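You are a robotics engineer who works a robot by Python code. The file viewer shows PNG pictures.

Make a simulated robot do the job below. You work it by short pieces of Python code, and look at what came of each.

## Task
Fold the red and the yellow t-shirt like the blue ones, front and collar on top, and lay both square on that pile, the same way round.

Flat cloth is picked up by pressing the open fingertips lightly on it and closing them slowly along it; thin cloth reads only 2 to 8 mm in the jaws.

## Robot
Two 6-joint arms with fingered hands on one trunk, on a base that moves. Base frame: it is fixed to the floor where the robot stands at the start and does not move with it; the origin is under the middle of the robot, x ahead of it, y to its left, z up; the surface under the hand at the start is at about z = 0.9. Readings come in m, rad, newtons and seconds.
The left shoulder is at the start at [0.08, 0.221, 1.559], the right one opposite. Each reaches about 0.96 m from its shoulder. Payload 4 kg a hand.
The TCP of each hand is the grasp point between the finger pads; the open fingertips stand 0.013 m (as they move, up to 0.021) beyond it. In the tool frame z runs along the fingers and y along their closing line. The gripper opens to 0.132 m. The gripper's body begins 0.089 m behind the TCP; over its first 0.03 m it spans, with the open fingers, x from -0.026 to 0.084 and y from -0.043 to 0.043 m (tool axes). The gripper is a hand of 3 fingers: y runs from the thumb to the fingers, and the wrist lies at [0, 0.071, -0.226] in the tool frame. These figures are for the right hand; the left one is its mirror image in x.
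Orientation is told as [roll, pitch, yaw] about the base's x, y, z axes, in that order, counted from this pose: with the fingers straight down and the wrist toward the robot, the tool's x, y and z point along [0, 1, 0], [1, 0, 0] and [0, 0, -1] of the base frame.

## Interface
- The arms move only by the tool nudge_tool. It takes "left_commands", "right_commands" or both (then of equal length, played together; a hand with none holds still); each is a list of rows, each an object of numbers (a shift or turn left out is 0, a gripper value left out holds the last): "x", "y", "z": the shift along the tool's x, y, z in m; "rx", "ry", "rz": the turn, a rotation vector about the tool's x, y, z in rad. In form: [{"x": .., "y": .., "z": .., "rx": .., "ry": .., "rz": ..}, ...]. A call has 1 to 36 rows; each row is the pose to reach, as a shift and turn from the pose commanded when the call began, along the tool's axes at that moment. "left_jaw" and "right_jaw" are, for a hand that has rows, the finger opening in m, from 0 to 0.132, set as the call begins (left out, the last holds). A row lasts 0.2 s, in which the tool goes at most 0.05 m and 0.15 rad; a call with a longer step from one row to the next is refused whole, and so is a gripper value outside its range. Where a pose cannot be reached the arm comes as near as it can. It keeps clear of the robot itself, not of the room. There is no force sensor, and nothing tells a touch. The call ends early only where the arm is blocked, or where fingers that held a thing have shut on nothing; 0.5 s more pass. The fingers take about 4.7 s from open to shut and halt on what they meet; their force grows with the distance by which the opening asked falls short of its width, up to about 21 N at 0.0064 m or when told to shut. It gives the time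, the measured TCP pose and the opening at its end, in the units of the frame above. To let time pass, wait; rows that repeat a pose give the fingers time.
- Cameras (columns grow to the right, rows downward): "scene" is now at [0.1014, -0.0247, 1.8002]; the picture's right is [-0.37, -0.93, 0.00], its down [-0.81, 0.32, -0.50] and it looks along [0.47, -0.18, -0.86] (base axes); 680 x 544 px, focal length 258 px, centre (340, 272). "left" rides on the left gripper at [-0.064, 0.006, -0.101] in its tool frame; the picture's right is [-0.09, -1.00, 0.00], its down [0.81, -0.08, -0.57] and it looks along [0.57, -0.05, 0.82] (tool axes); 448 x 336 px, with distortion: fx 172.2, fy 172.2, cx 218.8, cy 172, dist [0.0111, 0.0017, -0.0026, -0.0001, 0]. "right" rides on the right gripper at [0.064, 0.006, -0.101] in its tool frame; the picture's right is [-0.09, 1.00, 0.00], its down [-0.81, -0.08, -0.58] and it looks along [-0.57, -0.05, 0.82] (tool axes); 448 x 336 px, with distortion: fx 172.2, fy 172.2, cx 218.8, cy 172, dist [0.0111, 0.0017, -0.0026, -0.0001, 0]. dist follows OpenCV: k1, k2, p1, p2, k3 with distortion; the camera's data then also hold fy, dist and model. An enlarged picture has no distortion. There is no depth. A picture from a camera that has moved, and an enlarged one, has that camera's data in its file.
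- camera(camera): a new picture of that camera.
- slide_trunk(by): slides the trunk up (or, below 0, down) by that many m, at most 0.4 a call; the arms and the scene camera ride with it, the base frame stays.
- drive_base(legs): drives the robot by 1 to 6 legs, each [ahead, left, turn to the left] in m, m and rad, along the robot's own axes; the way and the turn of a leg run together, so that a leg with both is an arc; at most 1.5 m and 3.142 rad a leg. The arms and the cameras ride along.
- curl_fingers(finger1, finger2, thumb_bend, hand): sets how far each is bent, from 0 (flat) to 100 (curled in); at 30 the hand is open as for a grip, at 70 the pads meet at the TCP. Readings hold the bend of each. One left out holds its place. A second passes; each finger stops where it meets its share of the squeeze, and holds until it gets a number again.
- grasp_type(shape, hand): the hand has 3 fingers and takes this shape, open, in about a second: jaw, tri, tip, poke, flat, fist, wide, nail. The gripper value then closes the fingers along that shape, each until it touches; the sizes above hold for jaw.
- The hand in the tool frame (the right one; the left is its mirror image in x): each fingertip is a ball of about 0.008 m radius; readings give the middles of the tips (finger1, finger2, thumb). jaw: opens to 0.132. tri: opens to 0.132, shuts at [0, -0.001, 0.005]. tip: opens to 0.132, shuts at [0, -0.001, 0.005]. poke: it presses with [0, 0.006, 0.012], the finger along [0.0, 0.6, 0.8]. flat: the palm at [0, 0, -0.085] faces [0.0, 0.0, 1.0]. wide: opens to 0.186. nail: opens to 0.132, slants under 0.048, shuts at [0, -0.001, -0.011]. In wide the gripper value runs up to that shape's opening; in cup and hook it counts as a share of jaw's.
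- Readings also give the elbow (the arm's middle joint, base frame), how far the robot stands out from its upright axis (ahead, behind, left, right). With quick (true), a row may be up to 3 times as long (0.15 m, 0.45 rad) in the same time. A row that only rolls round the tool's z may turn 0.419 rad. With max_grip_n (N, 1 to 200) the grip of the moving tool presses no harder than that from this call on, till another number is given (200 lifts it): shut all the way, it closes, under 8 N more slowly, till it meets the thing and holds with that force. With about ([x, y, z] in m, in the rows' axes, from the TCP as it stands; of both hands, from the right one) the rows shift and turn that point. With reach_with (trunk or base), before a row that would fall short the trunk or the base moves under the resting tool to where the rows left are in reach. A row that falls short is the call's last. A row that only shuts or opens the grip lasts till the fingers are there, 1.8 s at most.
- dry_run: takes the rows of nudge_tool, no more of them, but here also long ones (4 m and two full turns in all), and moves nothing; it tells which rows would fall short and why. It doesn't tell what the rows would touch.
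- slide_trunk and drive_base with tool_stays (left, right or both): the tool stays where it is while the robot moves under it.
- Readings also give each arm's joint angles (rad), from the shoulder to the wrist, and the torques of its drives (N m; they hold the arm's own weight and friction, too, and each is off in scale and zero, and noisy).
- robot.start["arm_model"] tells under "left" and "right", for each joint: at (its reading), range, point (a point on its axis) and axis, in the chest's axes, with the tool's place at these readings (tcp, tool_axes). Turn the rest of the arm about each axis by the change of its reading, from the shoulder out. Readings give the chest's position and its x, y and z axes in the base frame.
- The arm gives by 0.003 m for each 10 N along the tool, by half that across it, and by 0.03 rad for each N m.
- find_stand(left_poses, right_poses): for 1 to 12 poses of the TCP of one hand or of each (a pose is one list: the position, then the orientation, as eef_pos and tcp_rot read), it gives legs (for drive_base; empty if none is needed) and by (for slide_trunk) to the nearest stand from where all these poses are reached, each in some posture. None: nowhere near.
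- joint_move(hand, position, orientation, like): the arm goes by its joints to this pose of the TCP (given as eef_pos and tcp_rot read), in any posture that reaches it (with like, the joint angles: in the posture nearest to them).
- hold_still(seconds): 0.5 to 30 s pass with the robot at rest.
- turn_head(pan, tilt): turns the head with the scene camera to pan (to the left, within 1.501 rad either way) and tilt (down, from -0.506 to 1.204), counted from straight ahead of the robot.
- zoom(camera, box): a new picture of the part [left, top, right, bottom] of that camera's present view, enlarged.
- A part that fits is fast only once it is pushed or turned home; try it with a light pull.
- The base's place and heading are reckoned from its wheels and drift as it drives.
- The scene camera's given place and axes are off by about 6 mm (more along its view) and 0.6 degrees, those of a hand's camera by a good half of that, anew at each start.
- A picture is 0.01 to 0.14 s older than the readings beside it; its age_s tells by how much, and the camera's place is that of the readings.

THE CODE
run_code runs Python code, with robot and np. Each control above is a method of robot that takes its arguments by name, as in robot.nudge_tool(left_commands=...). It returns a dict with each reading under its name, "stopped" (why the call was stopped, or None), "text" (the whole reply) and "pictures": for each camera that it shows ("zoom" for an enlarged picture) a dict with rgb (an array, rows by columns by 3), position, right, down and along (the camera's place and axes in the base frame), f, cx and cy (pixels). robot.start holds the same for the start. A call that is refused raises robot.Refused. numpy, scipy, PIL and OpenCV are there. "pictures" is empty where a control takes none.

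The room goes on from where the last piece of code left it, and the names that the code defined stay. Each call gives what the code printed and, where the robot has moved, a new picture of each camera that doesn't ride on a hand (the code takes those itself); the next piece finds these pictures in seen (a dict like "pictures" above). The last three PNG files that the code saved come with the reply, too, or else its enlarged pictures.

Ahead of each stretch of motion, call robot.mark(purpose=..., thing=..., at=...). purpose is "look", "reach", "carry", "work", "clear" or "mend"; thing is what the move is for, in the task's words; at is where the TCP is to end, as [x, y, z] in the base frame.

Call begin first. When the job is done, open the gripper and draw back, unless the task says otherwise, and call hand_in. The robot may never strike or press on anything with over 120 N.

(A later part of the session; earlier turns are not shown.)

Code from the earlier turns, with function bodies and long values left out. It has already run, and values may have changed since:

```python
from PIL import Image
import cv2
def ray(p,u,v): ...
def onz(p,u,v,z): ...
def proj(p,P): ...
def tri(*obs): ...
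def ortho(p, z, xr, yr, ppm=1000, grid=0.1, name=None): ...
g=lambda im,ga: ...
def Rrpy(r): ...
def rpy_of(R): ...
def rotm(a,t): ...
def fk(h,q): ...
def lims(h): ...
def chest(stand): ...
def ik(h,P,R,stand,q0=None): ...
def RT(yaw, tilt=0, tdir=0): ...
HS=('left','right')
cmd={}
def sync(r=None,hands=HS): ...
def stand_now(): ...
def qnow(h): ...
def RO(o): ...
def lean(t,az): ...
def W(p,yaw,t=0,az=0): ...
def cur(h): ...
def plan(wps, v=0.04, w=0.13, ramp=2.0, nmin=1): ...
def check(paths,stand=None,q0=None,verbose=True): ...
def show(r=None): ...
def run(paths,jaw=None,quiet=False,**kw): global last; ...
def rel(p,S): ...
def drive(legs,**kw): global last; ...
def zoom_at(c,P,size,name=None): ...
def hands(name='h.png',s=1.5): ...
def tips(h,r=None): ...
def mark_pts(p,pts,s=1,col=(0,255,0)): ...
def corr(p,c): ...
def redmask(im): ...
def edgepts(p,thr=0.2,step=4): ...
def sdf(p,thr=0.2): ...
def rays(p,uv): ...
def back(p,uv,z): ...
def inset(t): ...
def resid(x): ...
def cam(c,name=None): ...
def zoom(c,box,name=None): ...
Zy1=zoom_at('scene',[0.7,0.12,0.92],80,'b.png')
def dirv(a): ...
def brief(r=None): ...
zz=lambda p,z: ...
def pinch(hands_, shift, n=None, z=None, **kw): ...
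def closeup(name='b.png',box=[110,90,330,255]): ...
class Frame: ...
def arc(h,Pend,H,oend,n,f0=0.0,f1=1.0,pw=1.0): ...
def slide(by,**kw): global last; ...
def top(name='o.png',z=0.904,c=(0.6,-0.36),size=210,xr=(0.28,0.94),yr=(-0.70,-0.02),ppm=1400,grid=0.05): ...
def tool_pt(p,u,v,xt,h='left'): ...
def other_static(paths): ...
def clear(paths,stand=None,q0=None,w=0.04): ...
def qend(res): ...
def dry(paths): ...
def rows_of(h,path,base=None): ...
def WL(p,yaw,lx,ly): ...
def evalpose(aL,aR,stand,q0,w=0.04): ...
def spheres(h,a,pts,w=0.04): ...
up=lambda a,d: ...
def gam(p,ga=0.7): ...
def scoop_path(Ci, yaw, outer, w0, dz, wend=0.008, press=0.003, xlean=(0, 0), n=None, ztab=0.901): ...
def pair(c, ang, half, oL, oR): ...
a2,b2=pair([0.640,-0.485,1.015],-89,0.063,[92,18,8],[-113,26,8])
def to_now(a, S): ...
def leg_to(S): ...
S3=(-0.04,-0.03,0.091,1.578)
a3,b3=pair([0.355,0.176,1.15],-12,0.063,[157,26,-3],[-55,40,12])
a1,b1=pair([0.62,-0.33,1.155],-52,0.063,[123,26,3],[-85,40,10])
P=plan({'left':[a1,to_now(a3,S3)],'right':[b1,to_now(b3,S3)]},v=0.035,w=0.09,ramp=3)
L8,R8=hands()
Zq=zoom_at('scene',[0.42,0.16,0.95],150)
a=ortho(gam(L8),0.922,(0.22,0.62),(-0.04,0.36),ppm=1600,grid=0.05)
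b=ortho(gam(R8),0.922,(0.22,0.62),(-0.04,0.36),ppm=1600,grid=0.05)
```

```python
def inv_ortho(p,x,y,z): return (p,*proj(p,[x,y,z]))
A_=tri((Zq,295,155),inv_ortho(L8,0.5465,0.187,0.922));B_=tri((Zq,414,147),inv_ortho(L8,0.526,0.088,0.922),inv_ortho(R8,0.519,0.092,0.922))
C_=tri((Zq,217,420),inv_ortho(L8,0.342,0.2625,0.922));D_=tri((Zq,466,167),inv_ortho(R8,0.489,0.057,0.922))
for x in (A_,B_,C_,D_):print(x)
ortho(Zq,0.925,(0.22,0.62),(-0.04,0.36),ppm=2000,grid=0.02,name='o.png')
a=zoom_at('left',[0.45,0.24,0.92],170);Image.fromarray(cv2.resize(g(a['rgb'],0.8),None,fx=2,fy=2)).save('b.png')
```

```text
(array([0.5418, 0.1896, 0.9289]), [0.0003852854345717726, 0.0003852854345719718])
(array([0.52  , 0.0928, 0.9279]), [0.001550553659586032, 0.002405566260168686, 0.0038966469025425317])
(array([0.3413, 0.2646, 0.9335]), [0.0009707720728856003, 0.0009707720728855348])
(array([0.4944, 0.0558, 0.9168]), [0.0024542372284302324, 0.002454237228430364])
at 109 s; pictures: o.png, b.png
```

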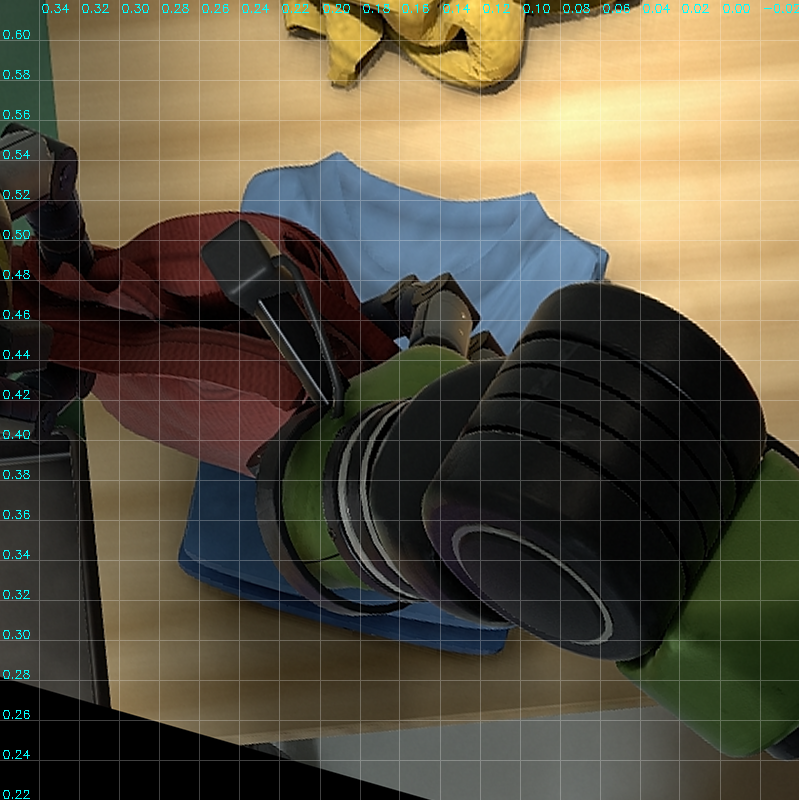

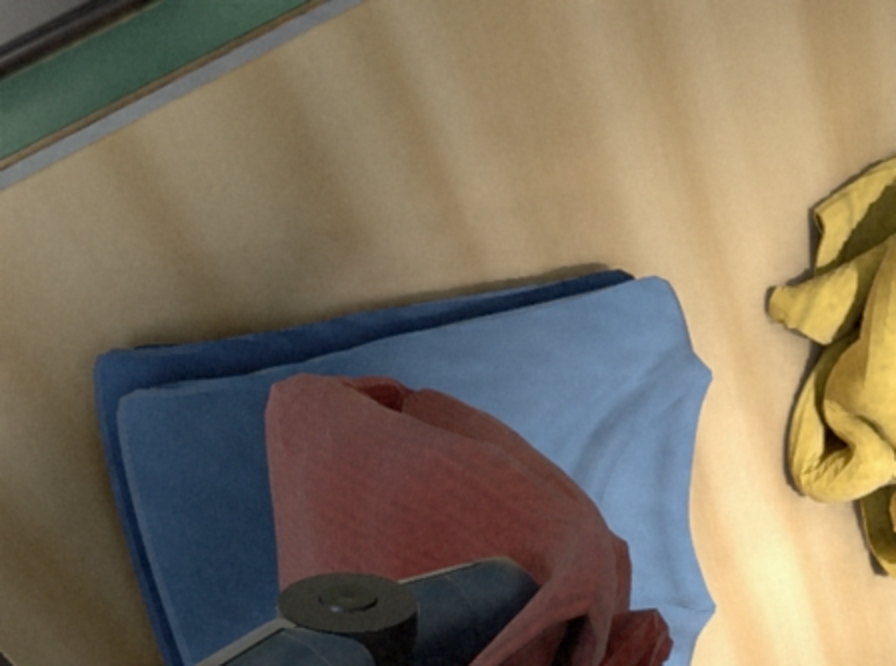

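```python
FP=Frame((0.322,0.1815),-11)
def pl(u,z,oL,oR,v=0.0,half=0.063): return pair(FP.w(u,v,z),FP.a,half,oL,oR)
ks=[pl(-0.010,1.125,[157,26,-3],[-55,40,12]),pl(-0.004,1.102,[157,24,-3],[-54,37,11]),pl(0.04,1.085,[158,18,-3],[-52,28,10]),pl(0.11,1.038,[160,8,-3],[-48,15,9]),pl(0.153,0.99,[162,-3,-3],[-44,4,7]),pl(0.168,0.955,[163,-9,-3],[-42,-3,6])]
robot.mark(purpose='carry',thing='folded red t-shirt onto the pile',at=ks[-1][0][:3].tolist())
P=plan({'left':[k[0] for k in ks],'right':[k[1] for k in ks]},v=0.018,w=0.08,ramp=2)
clear(P,w=0.01)
if dry(P):
    run(P);brief();L8,R8=hands();Image.fromarray(g(np.array(Image.open('h.png')),0.8)).save('h.png')
    Zq=zoom_at('scene',[0.42,0.16,0.95],130);ortho(gam(Zq),0.945,(0.22,0.62),(-0.04,0.36),ppm=2000,grid=0.02,name='o.png')
```

```text
left n 20 maxerr 0.0000 at 17 min margin 0.12 q end [ 0.02  0.18  1.42  0.31 -1.12  2.71] elbow zmin 1.20
right n 20 maxerr 0.0000 at 14 min margin 0.32 q end [-0.41  0.51  0.89  0.77 -1.67  1.18] elbow zmin 1.20
arm gap 0.036 row 19 [22, 20] wall gap 0.275 lowest 0.941
left hand would fall short: row 2, 3, 4, 5, 6 (row 2: the arm would meet the robot's body; short by 0.003 m and 0.0 rad; another posture of the arm reaches the last pose; with reach_with the robot looks for a place from which the rows are in reach)
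at 109 s; pictures: scene
```

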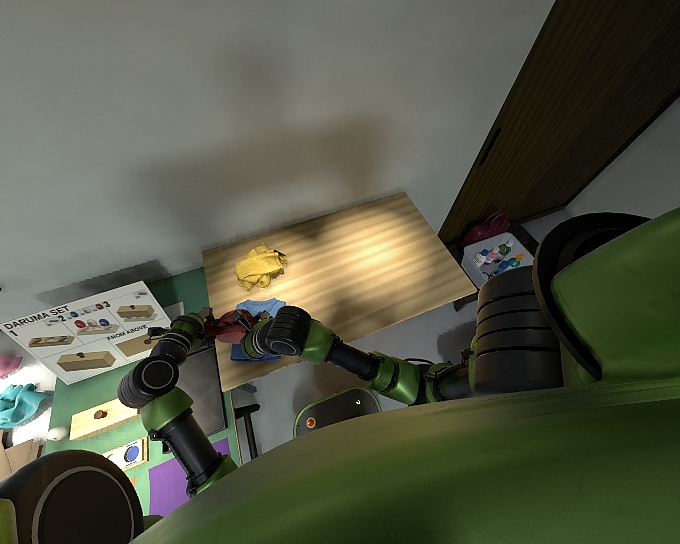

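```python
ks=[pl(-0.006,1.125,[159,13,0],[-55,36,12]),pl(-0.001,1.102,[159,11,0],[-54,33,11]),pl(0.04,1.085,[159,9,-1],[-52,26,10]),pl(0.11,1.038,[160,4,-2],[-48,14,9]),pl(0.153,0.99,[162,-3,-3],[-44,4,7]),pl(0.168,0.955,[163,-9,-3],[-42,-3,6])]
P=plan({'left':[k[0] for k in ks],'right':[k[1] for k in ks]},v=0.018,w=0.08,ramp=2)
clear(P,w=0.01)
if dry(P):
    run(P);brief();L8,R8=hands();Image.fromarray(g(np.array(Image.open('h.png')),0.8)).save('h.png')
    Zq=zoom_at('scene',[0.42,0.16,0.95],130);ortho(gam(Zq),0.945,(0.22,0.62),(-0.04,0.36),ppm=2000,grid=0.02,name='o.png')
```

```text
left n 20 maxerr 0.0000 at 3 min margin 0.10 q end [ 0.02  0.18  1.42  0.31 -1.12  2.71] elbow zmin 1.20
right n 20 maxerr 0.0000 at 14 min margin 0.32 q end [-0.41  0.51  0.89  0.77 -1.67  1.18] elbow zmin 1.20
arm gap 0.036 row 19 [22, 20] wall gap 0.275 lowest 0.941
every row is in reach
left [0.4994 0.2114 0.962 ] err [0.0005 0.0001 0.007 ] [ 0.002 -0.002  0.004] w 0.0031 q [0.01, 0.176, 0.0, 1.44, 0.305, -1.129, 2.724] tq [-1.23, 5.76, 1.12, 2.47, 0.23, 1.04, 0.09]
right [0.4744 0.0879 0.9601] err [-0.0005  0.0003  0.0051] [ 0.01  -0.001  0.002] w 0.0036 q [-0.405, 0.49, 0.0, 0.925, 0.773, -1.679, 1.182] tq [0.16, 13.14, -0.9, 3.66, -0.77, 0.89, -0.12]
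t 113.9 stopped None base [-0.0395, -0.0241, 0.078] chest [-0.039, -0.0254, 1.5784]
left z 0.9620 cmd 0.9550 w 0.0031 tips [[-0.0121, 0.0083, 0.0059], [0.0121, 0.0085, 0.0064], [-0.0002, -0.0121, 0.0027]] tq [-1.23, 5.76, 1.12, 2.47, 0.23, 1.04, 0.09]
right z 0.9601 cmd 0.9550 w 0.0036 tips [[0.0122, 0.0068, 0.0061], [-0.0114, 0.004, 0.0052], [-0.0001, -0.0136, 0.0038]] tq [0.16, 13.14, -0.9, 3.66, -0.77, 0.89, -0.12]
at 115 s; pictures: scene, h.png, o.png
```

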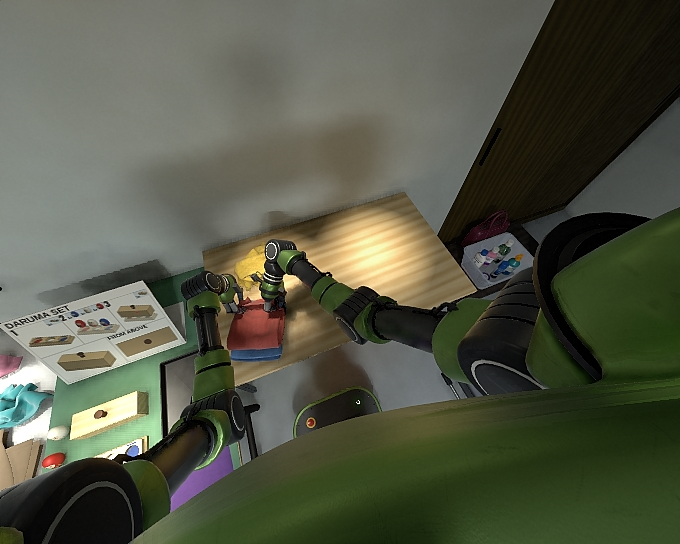

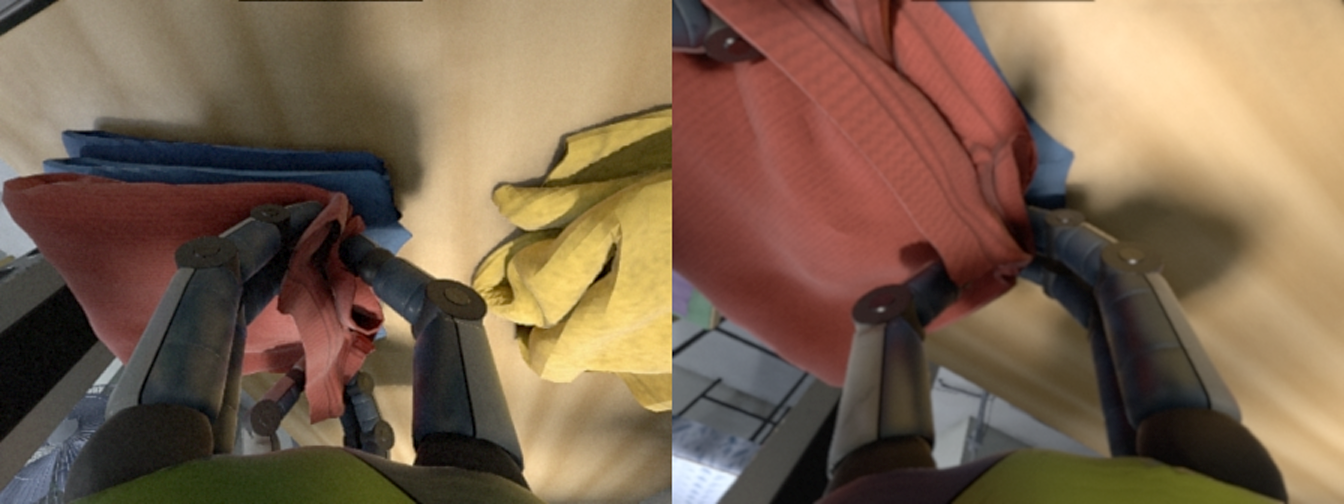

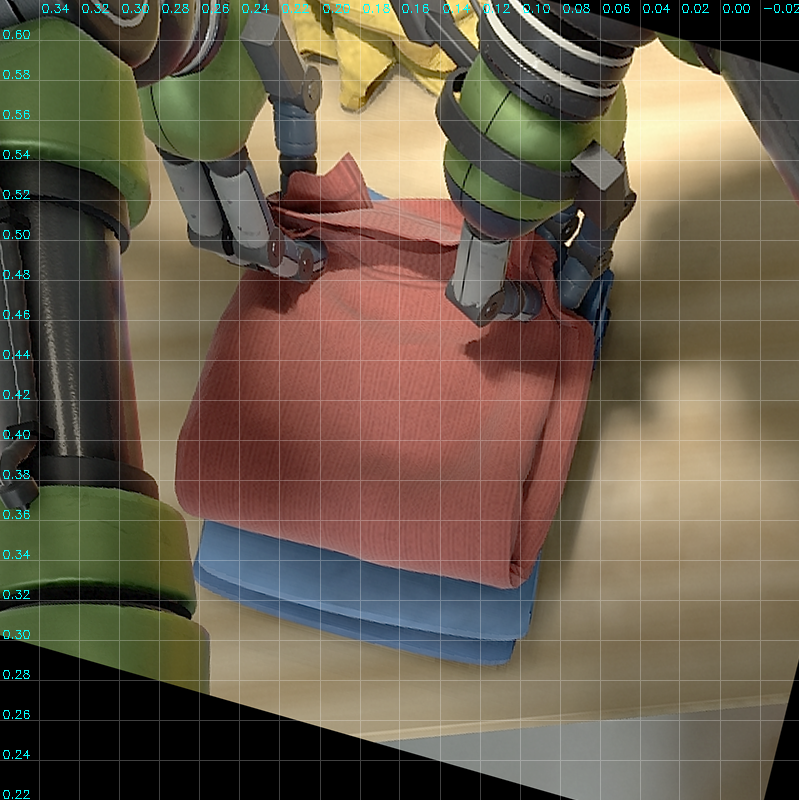

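```python
robot.mark(purpose='clear',thing='folded red t-shirt',at=FP.w(0.2,-0.063,0.97).tolist())
k1=pl(0.170,0.966,[163,-8,-3],[-42,-2,6]);k2=pl(0.192,0.972,[163,-4,-1],[-42,0,4])
P={h:np.array([k1[i]]+[k1[i]+(k2[i]-k1[i])*t for t in np.linspace(0,1,9)[1:]]) for i,h in enumerate(HS)}
run(P,jaw=0.046);closeup(box=[90,70,350,265])
Zq=zoom_at('scene',[0.42,0.16,0.95],130);ortho(gam(Zq),0.955,(0.22,0.62),(-0.04,0.36),ppm=2000,grid=0.02,name='o.png');
```

```text
left [0.5233 0.2059 0.9717] err [ 0.0008 -0.0008 -0.0003] [0.001 0.003 0.004] w 0.0468 q [-0.019, 0.175, 0.0, 1.47, 0.271, -1.063, 2.737] tq [0.15, 10.89, 0.93, 6.89, 0.08, 0.48, 0.01]
right [0.4991 0.0815 0.9719] err [ 0.0006 -0.0015 -0.0001] [0.004 0.004 0.004] w 0.0466 q [-0.4, 0.511, 0.0, 0.951, 0.716, -1.693, 1.196] tq [-0.83, 18.81, -0.65, 7.14, 0.79, -0.19, 0.02]
t 117.7 stopped None base [-0.0393, -0.0241, 0.078] chest [-0.0337, -0.0247, 1.578]
at 118 s; pictures: scene, b.png, o.png
```

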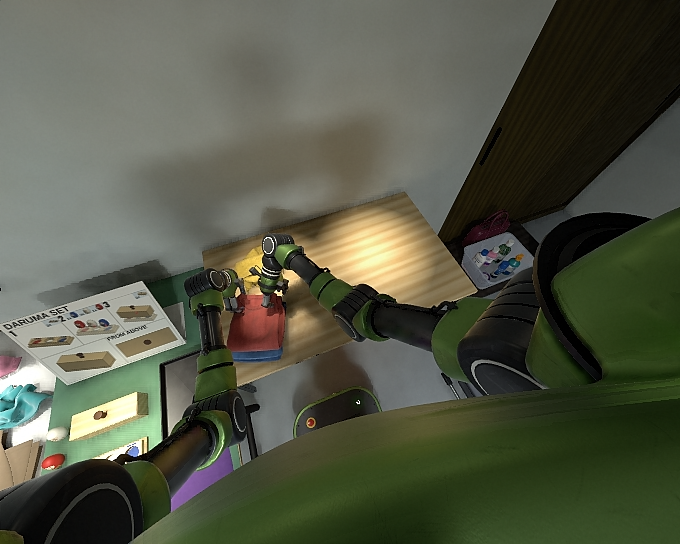

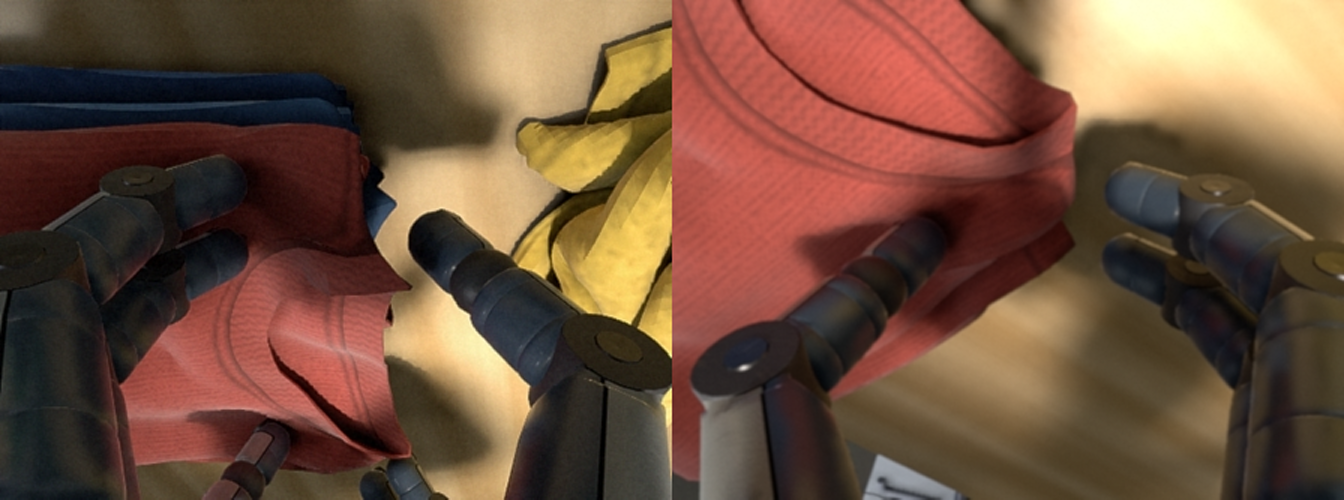

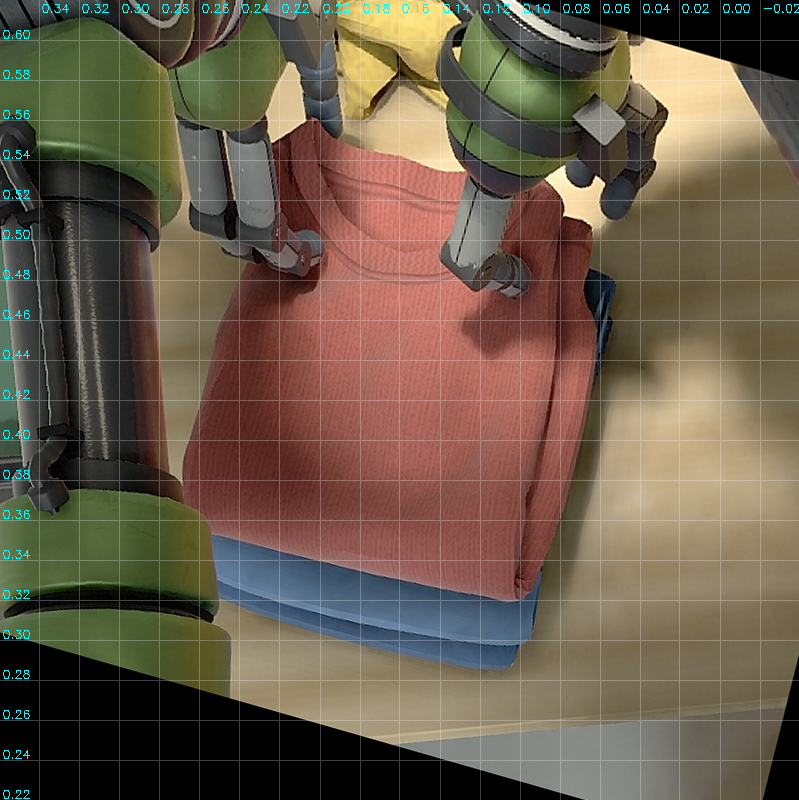

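```python
robot.mark(purpose='reach',thing='yellow t-shirt',at=[0.66,0.21,1.05])
k3=pl(0.2,1.0,[163,0,0],[-45,4,4])
P=plan({'left':[k3[0],WL([0.60,0.22,1.04],160,6,0),WL([0.67,0.21,1.05],158,10,0)],'right':[k3[1],WL([0.58,0.01,1.04],-95,12,6),WL([0.68,-0.05,1.04],-150,12,4)]},v=0.03,w=0.13)
clear(P)
if dry(P):
    run(P);L9,R9=hands()
    Y0=zoom_at('scene',[0.70,0.11,0.93],75,'a.png')
    Zq=zoom_at('scene',[0.42,0.16,0.95],110,'b.png')
```

```text
left n 18 maxerr 0.0000 at 17 min margin 0.26 q end [-0.01  0.46  1.23  0.38 -0.9   2.56] elbow zmin 1.21
right n 18 maxerr 0.0000 at 17 min margin 0.23 q end [-0.19  0.43  1.23  0.25 -0.78  2.77] elbow zmin 1.23
arm gap 0.030 row 0 [22, 20] wall gap 0.142 lowest 0.965
every row is in reach
left [0.6707 0.2089 1.0498] err [ 0.0007 -0.0011 -0.0002] [0.    0.003 0.006] w 0.0468 q [-0.021, 0.45, 0.0, 1.248, 0.367, -0.908, 2.569] tq [0.32, 16.91, 1.05, 7.29, 0.21, 0.88, 0.06]
right [ 0.681  -0.0524  1.0401] err [ 0.001  -0.0024  0.0001] [0.001 0.001 0.   ] w 0.0466 q [-0.176, 0.41, 0.0, 1.265, 0.257, -0.785, 2.765] tq [-1.47, 17.86, -0.43, 8.18, 0.48, 0.69, 0.04]
t 121.8 stopped None base [-0.0393, -0.0241, 0.078] chest [-0.033, -0.0252, 1.578]
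at 122 s; pictures: scene, h.png, a.png, b.png
```

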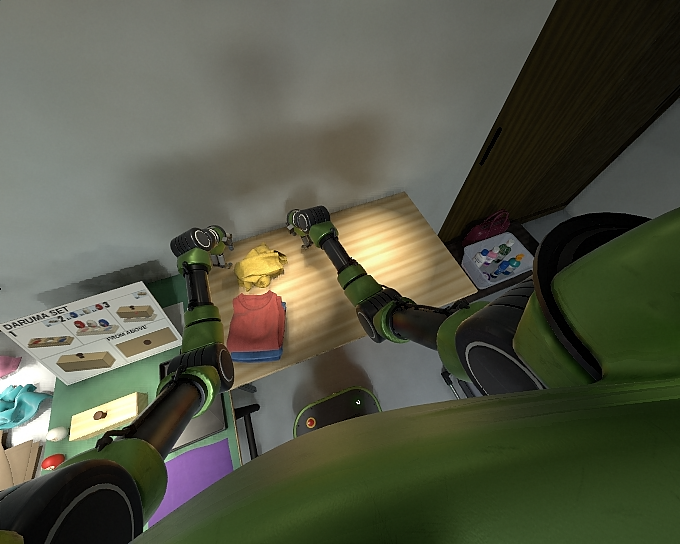

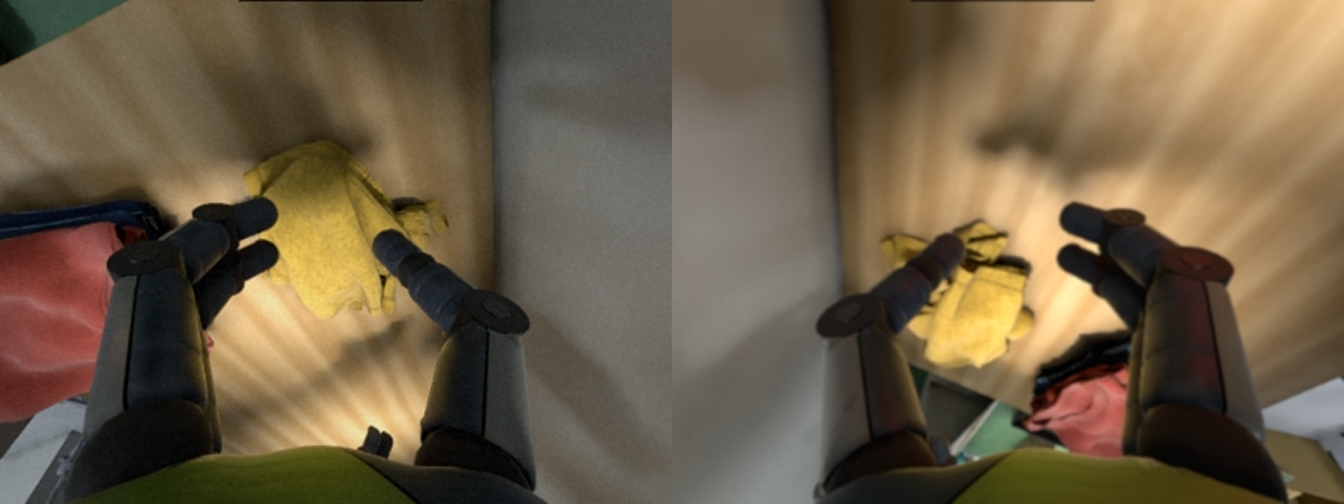

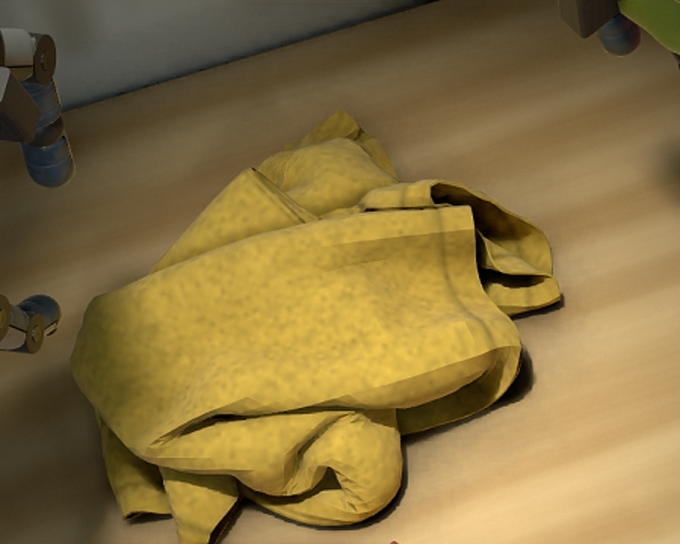

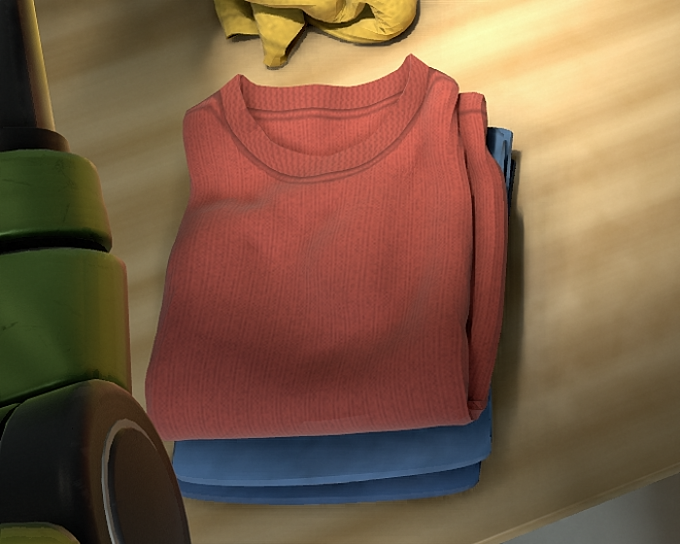

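```python
YL=zoom('left',[150,85,320,215]);YR=zoom('right',[125,135,265,250])
Image.fromarray(cv2.resize(np.hstack([g(YL['rgb'][:330,:400],0.8),g(YR['rgb'][:330,:400],0.8)]),None,fx=2,fy=2,interpolation=cv2.INTER_CUBIC)).save('b.png')
print(YL['rgb'].shape,YR['rgb'].shape)
Y1=zoom_at('scene',[0.70,0.05,0.93],36);Image.fromarray(cv2.resize(g(Y1['rgb'],0.75),None,fx=1.5,fy=1.5,interpolation=cv2.INTER_CUBIC)).save('a.png')
Y2=zoom_at('scene',[0.62,0.19,0.92],36);Image.fromarray(cv2.resize(g(Y2['rgb'],0.75),None,fx=1.5,fy=1.5,interpolation=cv2.INTER_CUBIC)).save('c.png')
```

```text
(333, 448, 3) (333, 448, 3)
at 122 s; pictures: b.png, a.png, c.png
```

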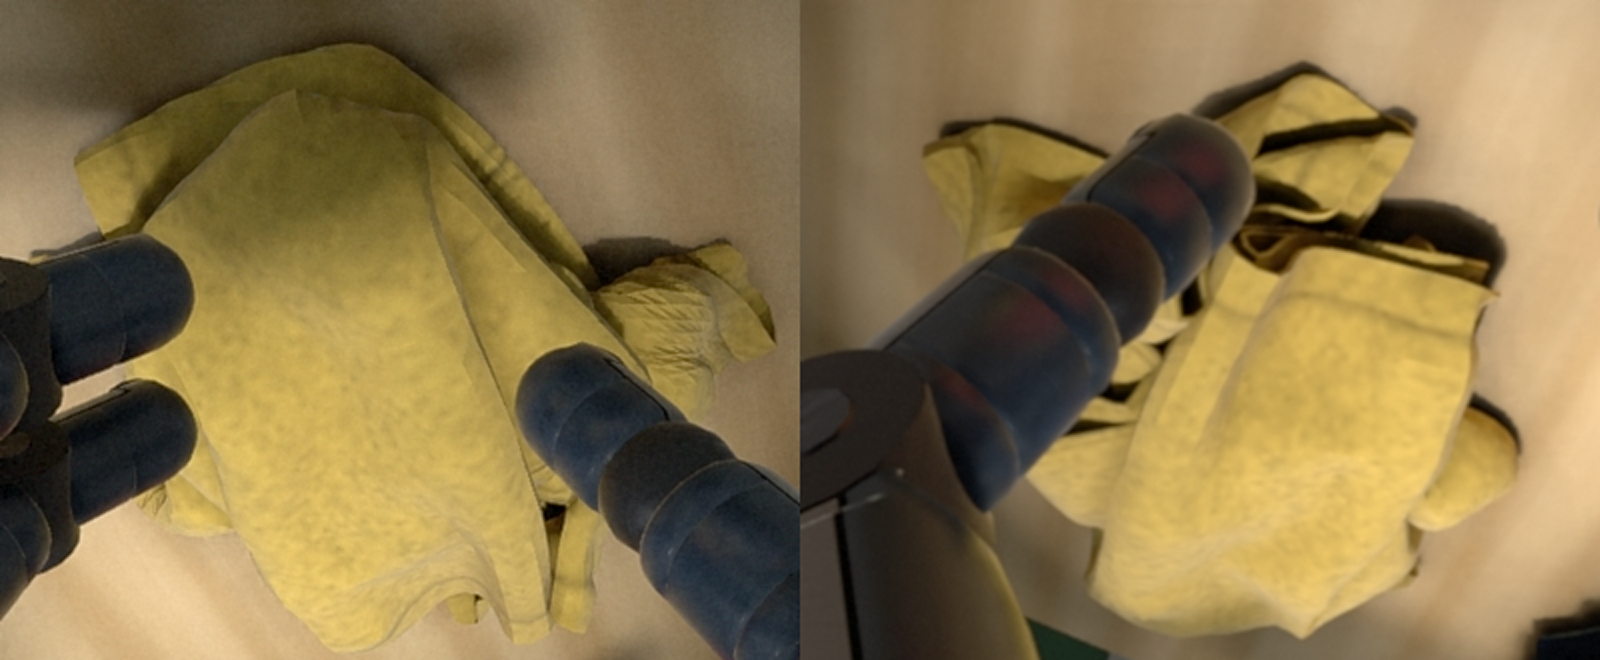

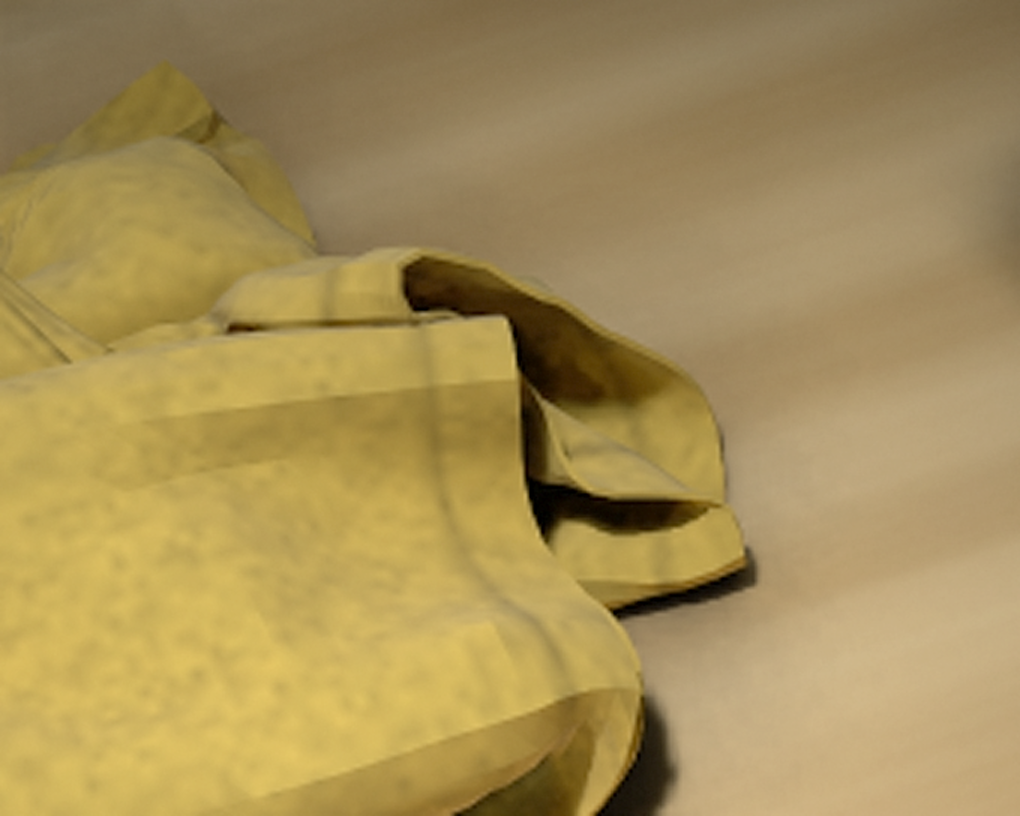

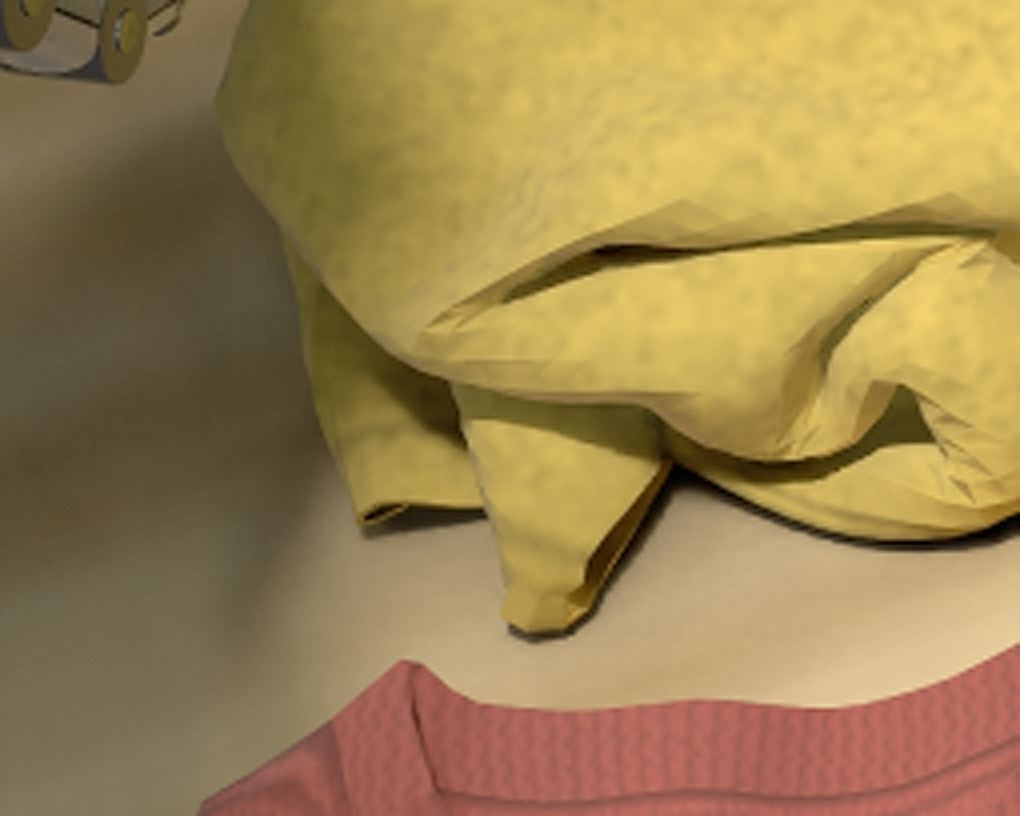

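```python
C1=tri((Y1,510/1.5,316/1.5),(YL,547/2,638/2),(YR,(1238-800)/2,252/2));print('C1',C1)
print('C2?',tri((Y1,745/1.5,565/1.5),(YR,(1414-800)/2,128/2)))
print('loop top',tri((Y1,412/1.5,252/1.5),(YL,585/2,630/2)))
print('panel near corner',tri((Y1,640/1.5,685/1.5),(YR,(1495-800)/2,290/2)),tri((Y1,640/1.5,685/1.5),(YL,335/2,650/2)))
print('far tip',tri((Y1,166/1.5,63/1.5),(YR,(922-800)/2,155/2),(YL,775/2,338/2)))
print('near sleeve',tri((Y2,360/1.5,515/1.5),(YL,76/2,160/2)))
print('ridge',tri((Y0,95,300),(YL,430/2,125/2)))
a=zoom_at('right',[0.68,0.03,0.93],70);Image.fromarray(cv2.resize(g(a['rgb'],0.6),None,fx=2.2,fy=2.2,interpolation=cv2.INTER_CUBIC)).save('b.png')
a=zoom_at('left',C1[0],70);Image.fromarray(cv2.resize(g(a['rgb'],0.9),None,fx=2.2,fy=2.2,interpolation=cv2.INTER_CUBIC)).save('a.png')
ortho(gam(Y0,0.8),C1[0][2],(0.55,0.85),(-0.03,0.27),ppm=2800,grid=0.02,name='o.png');
```

```text
C1 (array([0.7017, 0.0455, 0.9573]), [0.0013115237504432056, 0.0012323298338006686, 0.0009267823397958407])
C2? (array([0.6747, 0.0197, 0.9079]), [0.0013337313409475607, 0.001333731340947387])
loop top (array([0.7118, 0.0569, 0.9679]), [0.0016309816047728333, 0.001630981604772989])
panel near corner (array([0.6373, 0.0378, 0.9346]), [0.00013232140914790452, 0.00013232140914777425]) (array([0.636 , 0.0402, 0.9307]), [0.003896225897902647, 0.003896225897902817])
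far tip (array([0.8026, 0.1015, 0.9188]), [0.0025002846790723966, 0.0015103213925549285, 0.0018267239313662985])
near sleeve (array([0.6191, 0.2214, 0.9041]), [0.0006102912709062697, 0.0006102912709061977])
ridge (array([0.7057, 0.2121, 0.9468]), [0.001376657437090722, 0.0013766574370908194])
at 122 s; pictures: b.png, a.png, o.png
```

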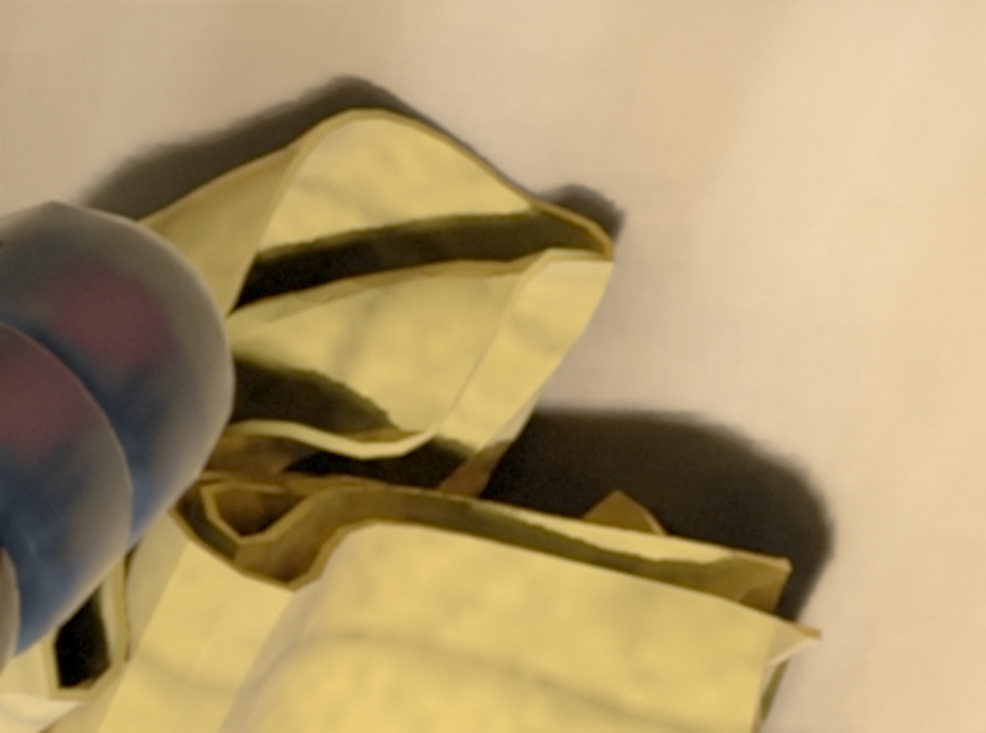

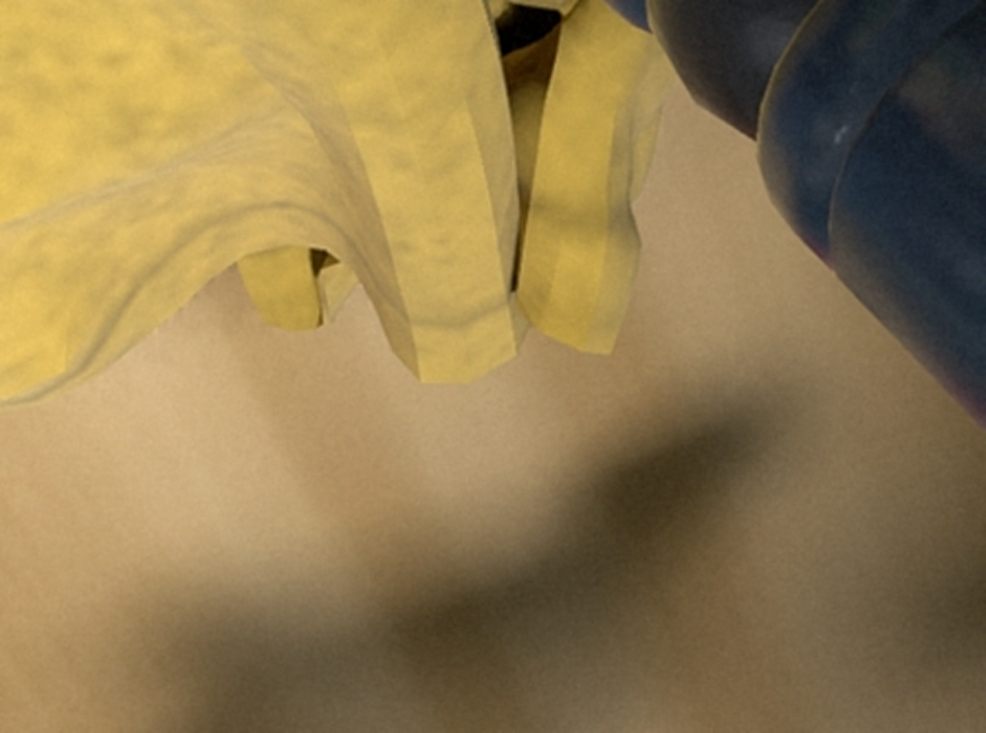

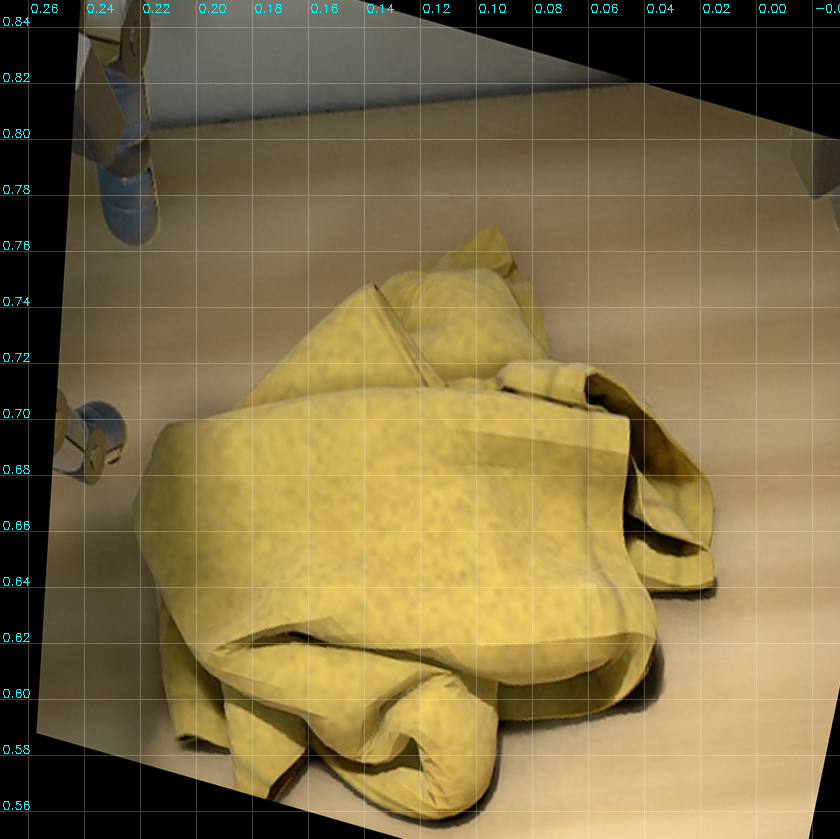

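```python
Y3=zoom_at('scene',[0.635,0.06,0.925],26);im=cv2.resize(Y3['rgb'],None,fx=1.5,fy=1.5,interpolation=cv2.INTER_CUBIC)
lab=cv2.cvtColor(im,cv2.COLOR_RGB2LAB);lab[...,0]=cv2.createCLAHE(3.0,(4,4)).apply(lab[...,0]);Image.fromarray(cv2.cvtColor(lab,cv2.COLOR_LAB2RGB)).save('a.png')
im=cv2.resize(Zy1['rgb'][150:520,300:640],None,fx=2.4,fy=2.4,interpolation=cv2.INTER_CUBIC)
lab=cv2.cvtColor(im,cv2.COLOR_RGB2LAB);lab[...,0]=cv2.createCLAHE(3.0,(4,4)).apply(lab[...,0]);Image.fromarray(cv2.cvtColor(lab,cv2.COLOR_LAB2RGB)).save('b.png')
a=zoom_at('right',[0.635,0.05,0.92],45);Image.fromarray(cv2.resize(g(a['rgb'],0.55),None,fx=2,fy=2,interpolation=cv2.INTER_CUBIC)).save('c.png')
```

```text
at 122 s; pictures: a.png, b.png, c.png
```

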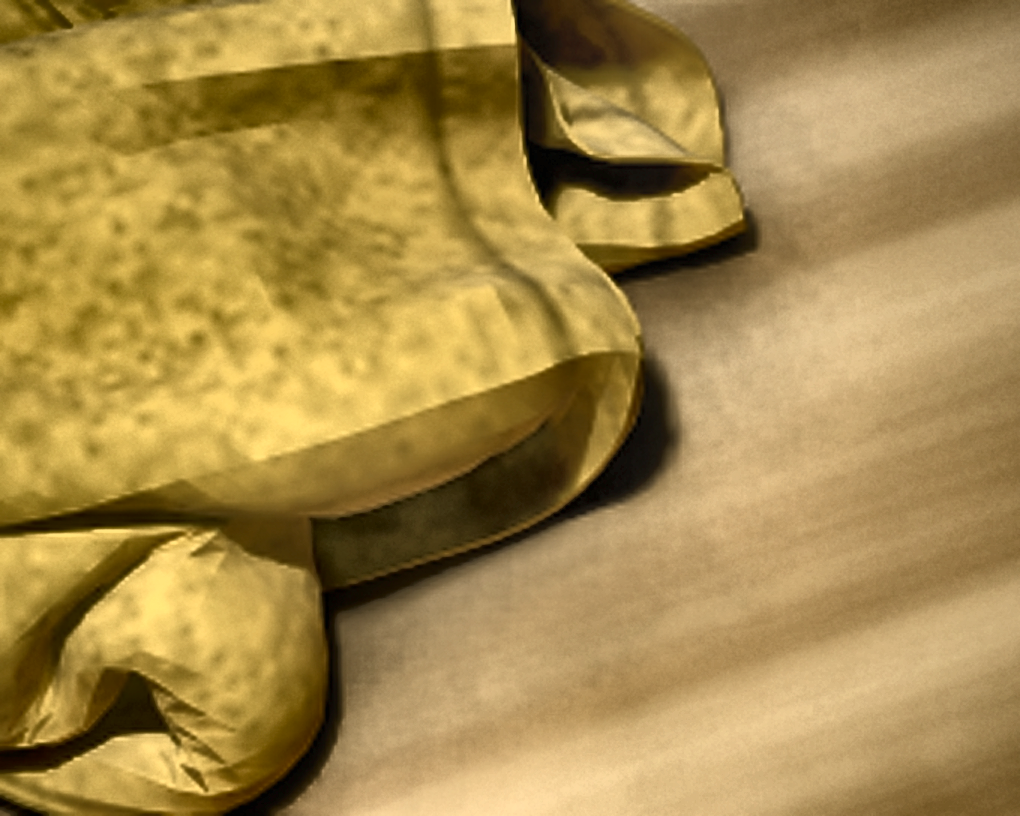

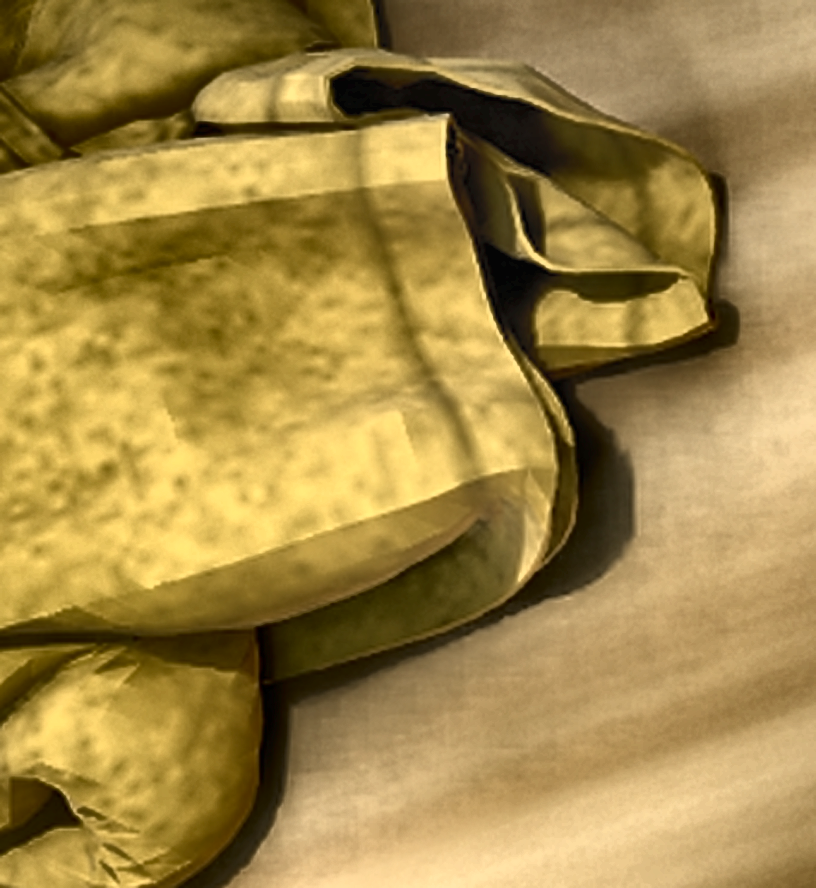

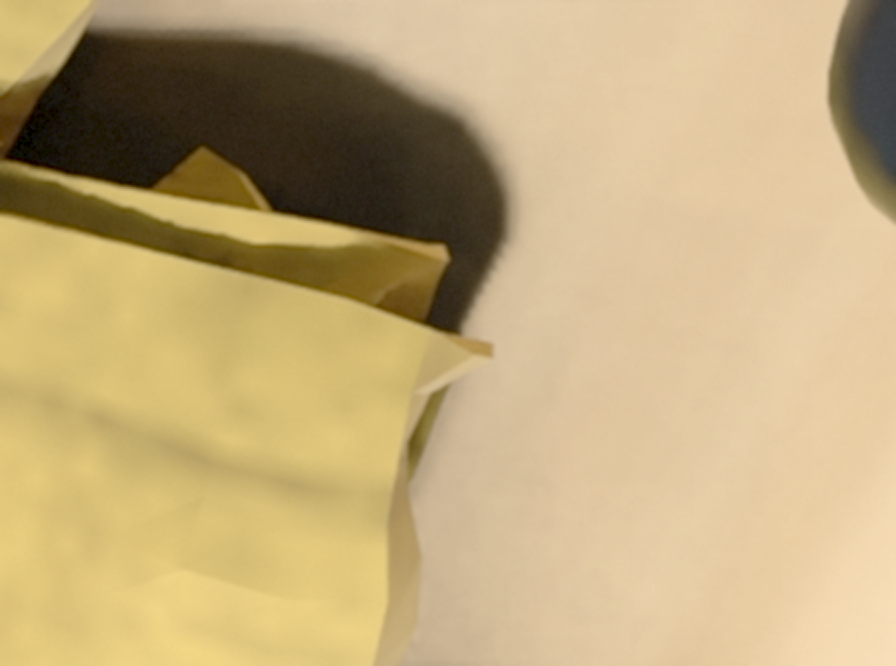

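```python
print('bit',onz(a,200/2,150/2,0.905))
robot.mark(purpose='reach',thing='yellow t-shirt, hem corner',at=[0.64,0.058,0.925])
drive([[0.065,-0.095,0.0]])
L9,R9=hands()
Y0=zoom_at('scene',[0.66,0.06,0.93],50,'a.png');ortho(gam(Y0,0.8),0.93,(0.56,0.78),(-0.03,0.19),ppm=3600,grid=0.02,name='o.png');
```

```text
bit [0.6594 0.0553 0.905 ]
left [0.746  0.1184 1.0503] err [0. 0. 0.] [0. 0. 0.] w 0.0468 q [-0.023, 0.449, 0.0, 1.251, 0.365, -0.906, 2.567] tq [0.68, 16.75, 0.96, 6.98, 0.29, 0.82, -0.05]
right [ 0.7556 -0.1431  1.0403] err [0. 0. 0.] [0. 0. 0.] w 0.0466 q [-0.176, 0.408, 0.0, 1.267, 0.257, -0.785, 2.763] tq [-1.53, 18.79, -0.84, 7.28, 0.34, 0.88, 0.03]
t 123.8 stopped None base [0.0395, -0.1178, 0.084] chest [0.0417, -0.1151, 1.578]
at 124 s; pictures: scene, h.png, a.png, o.png
```

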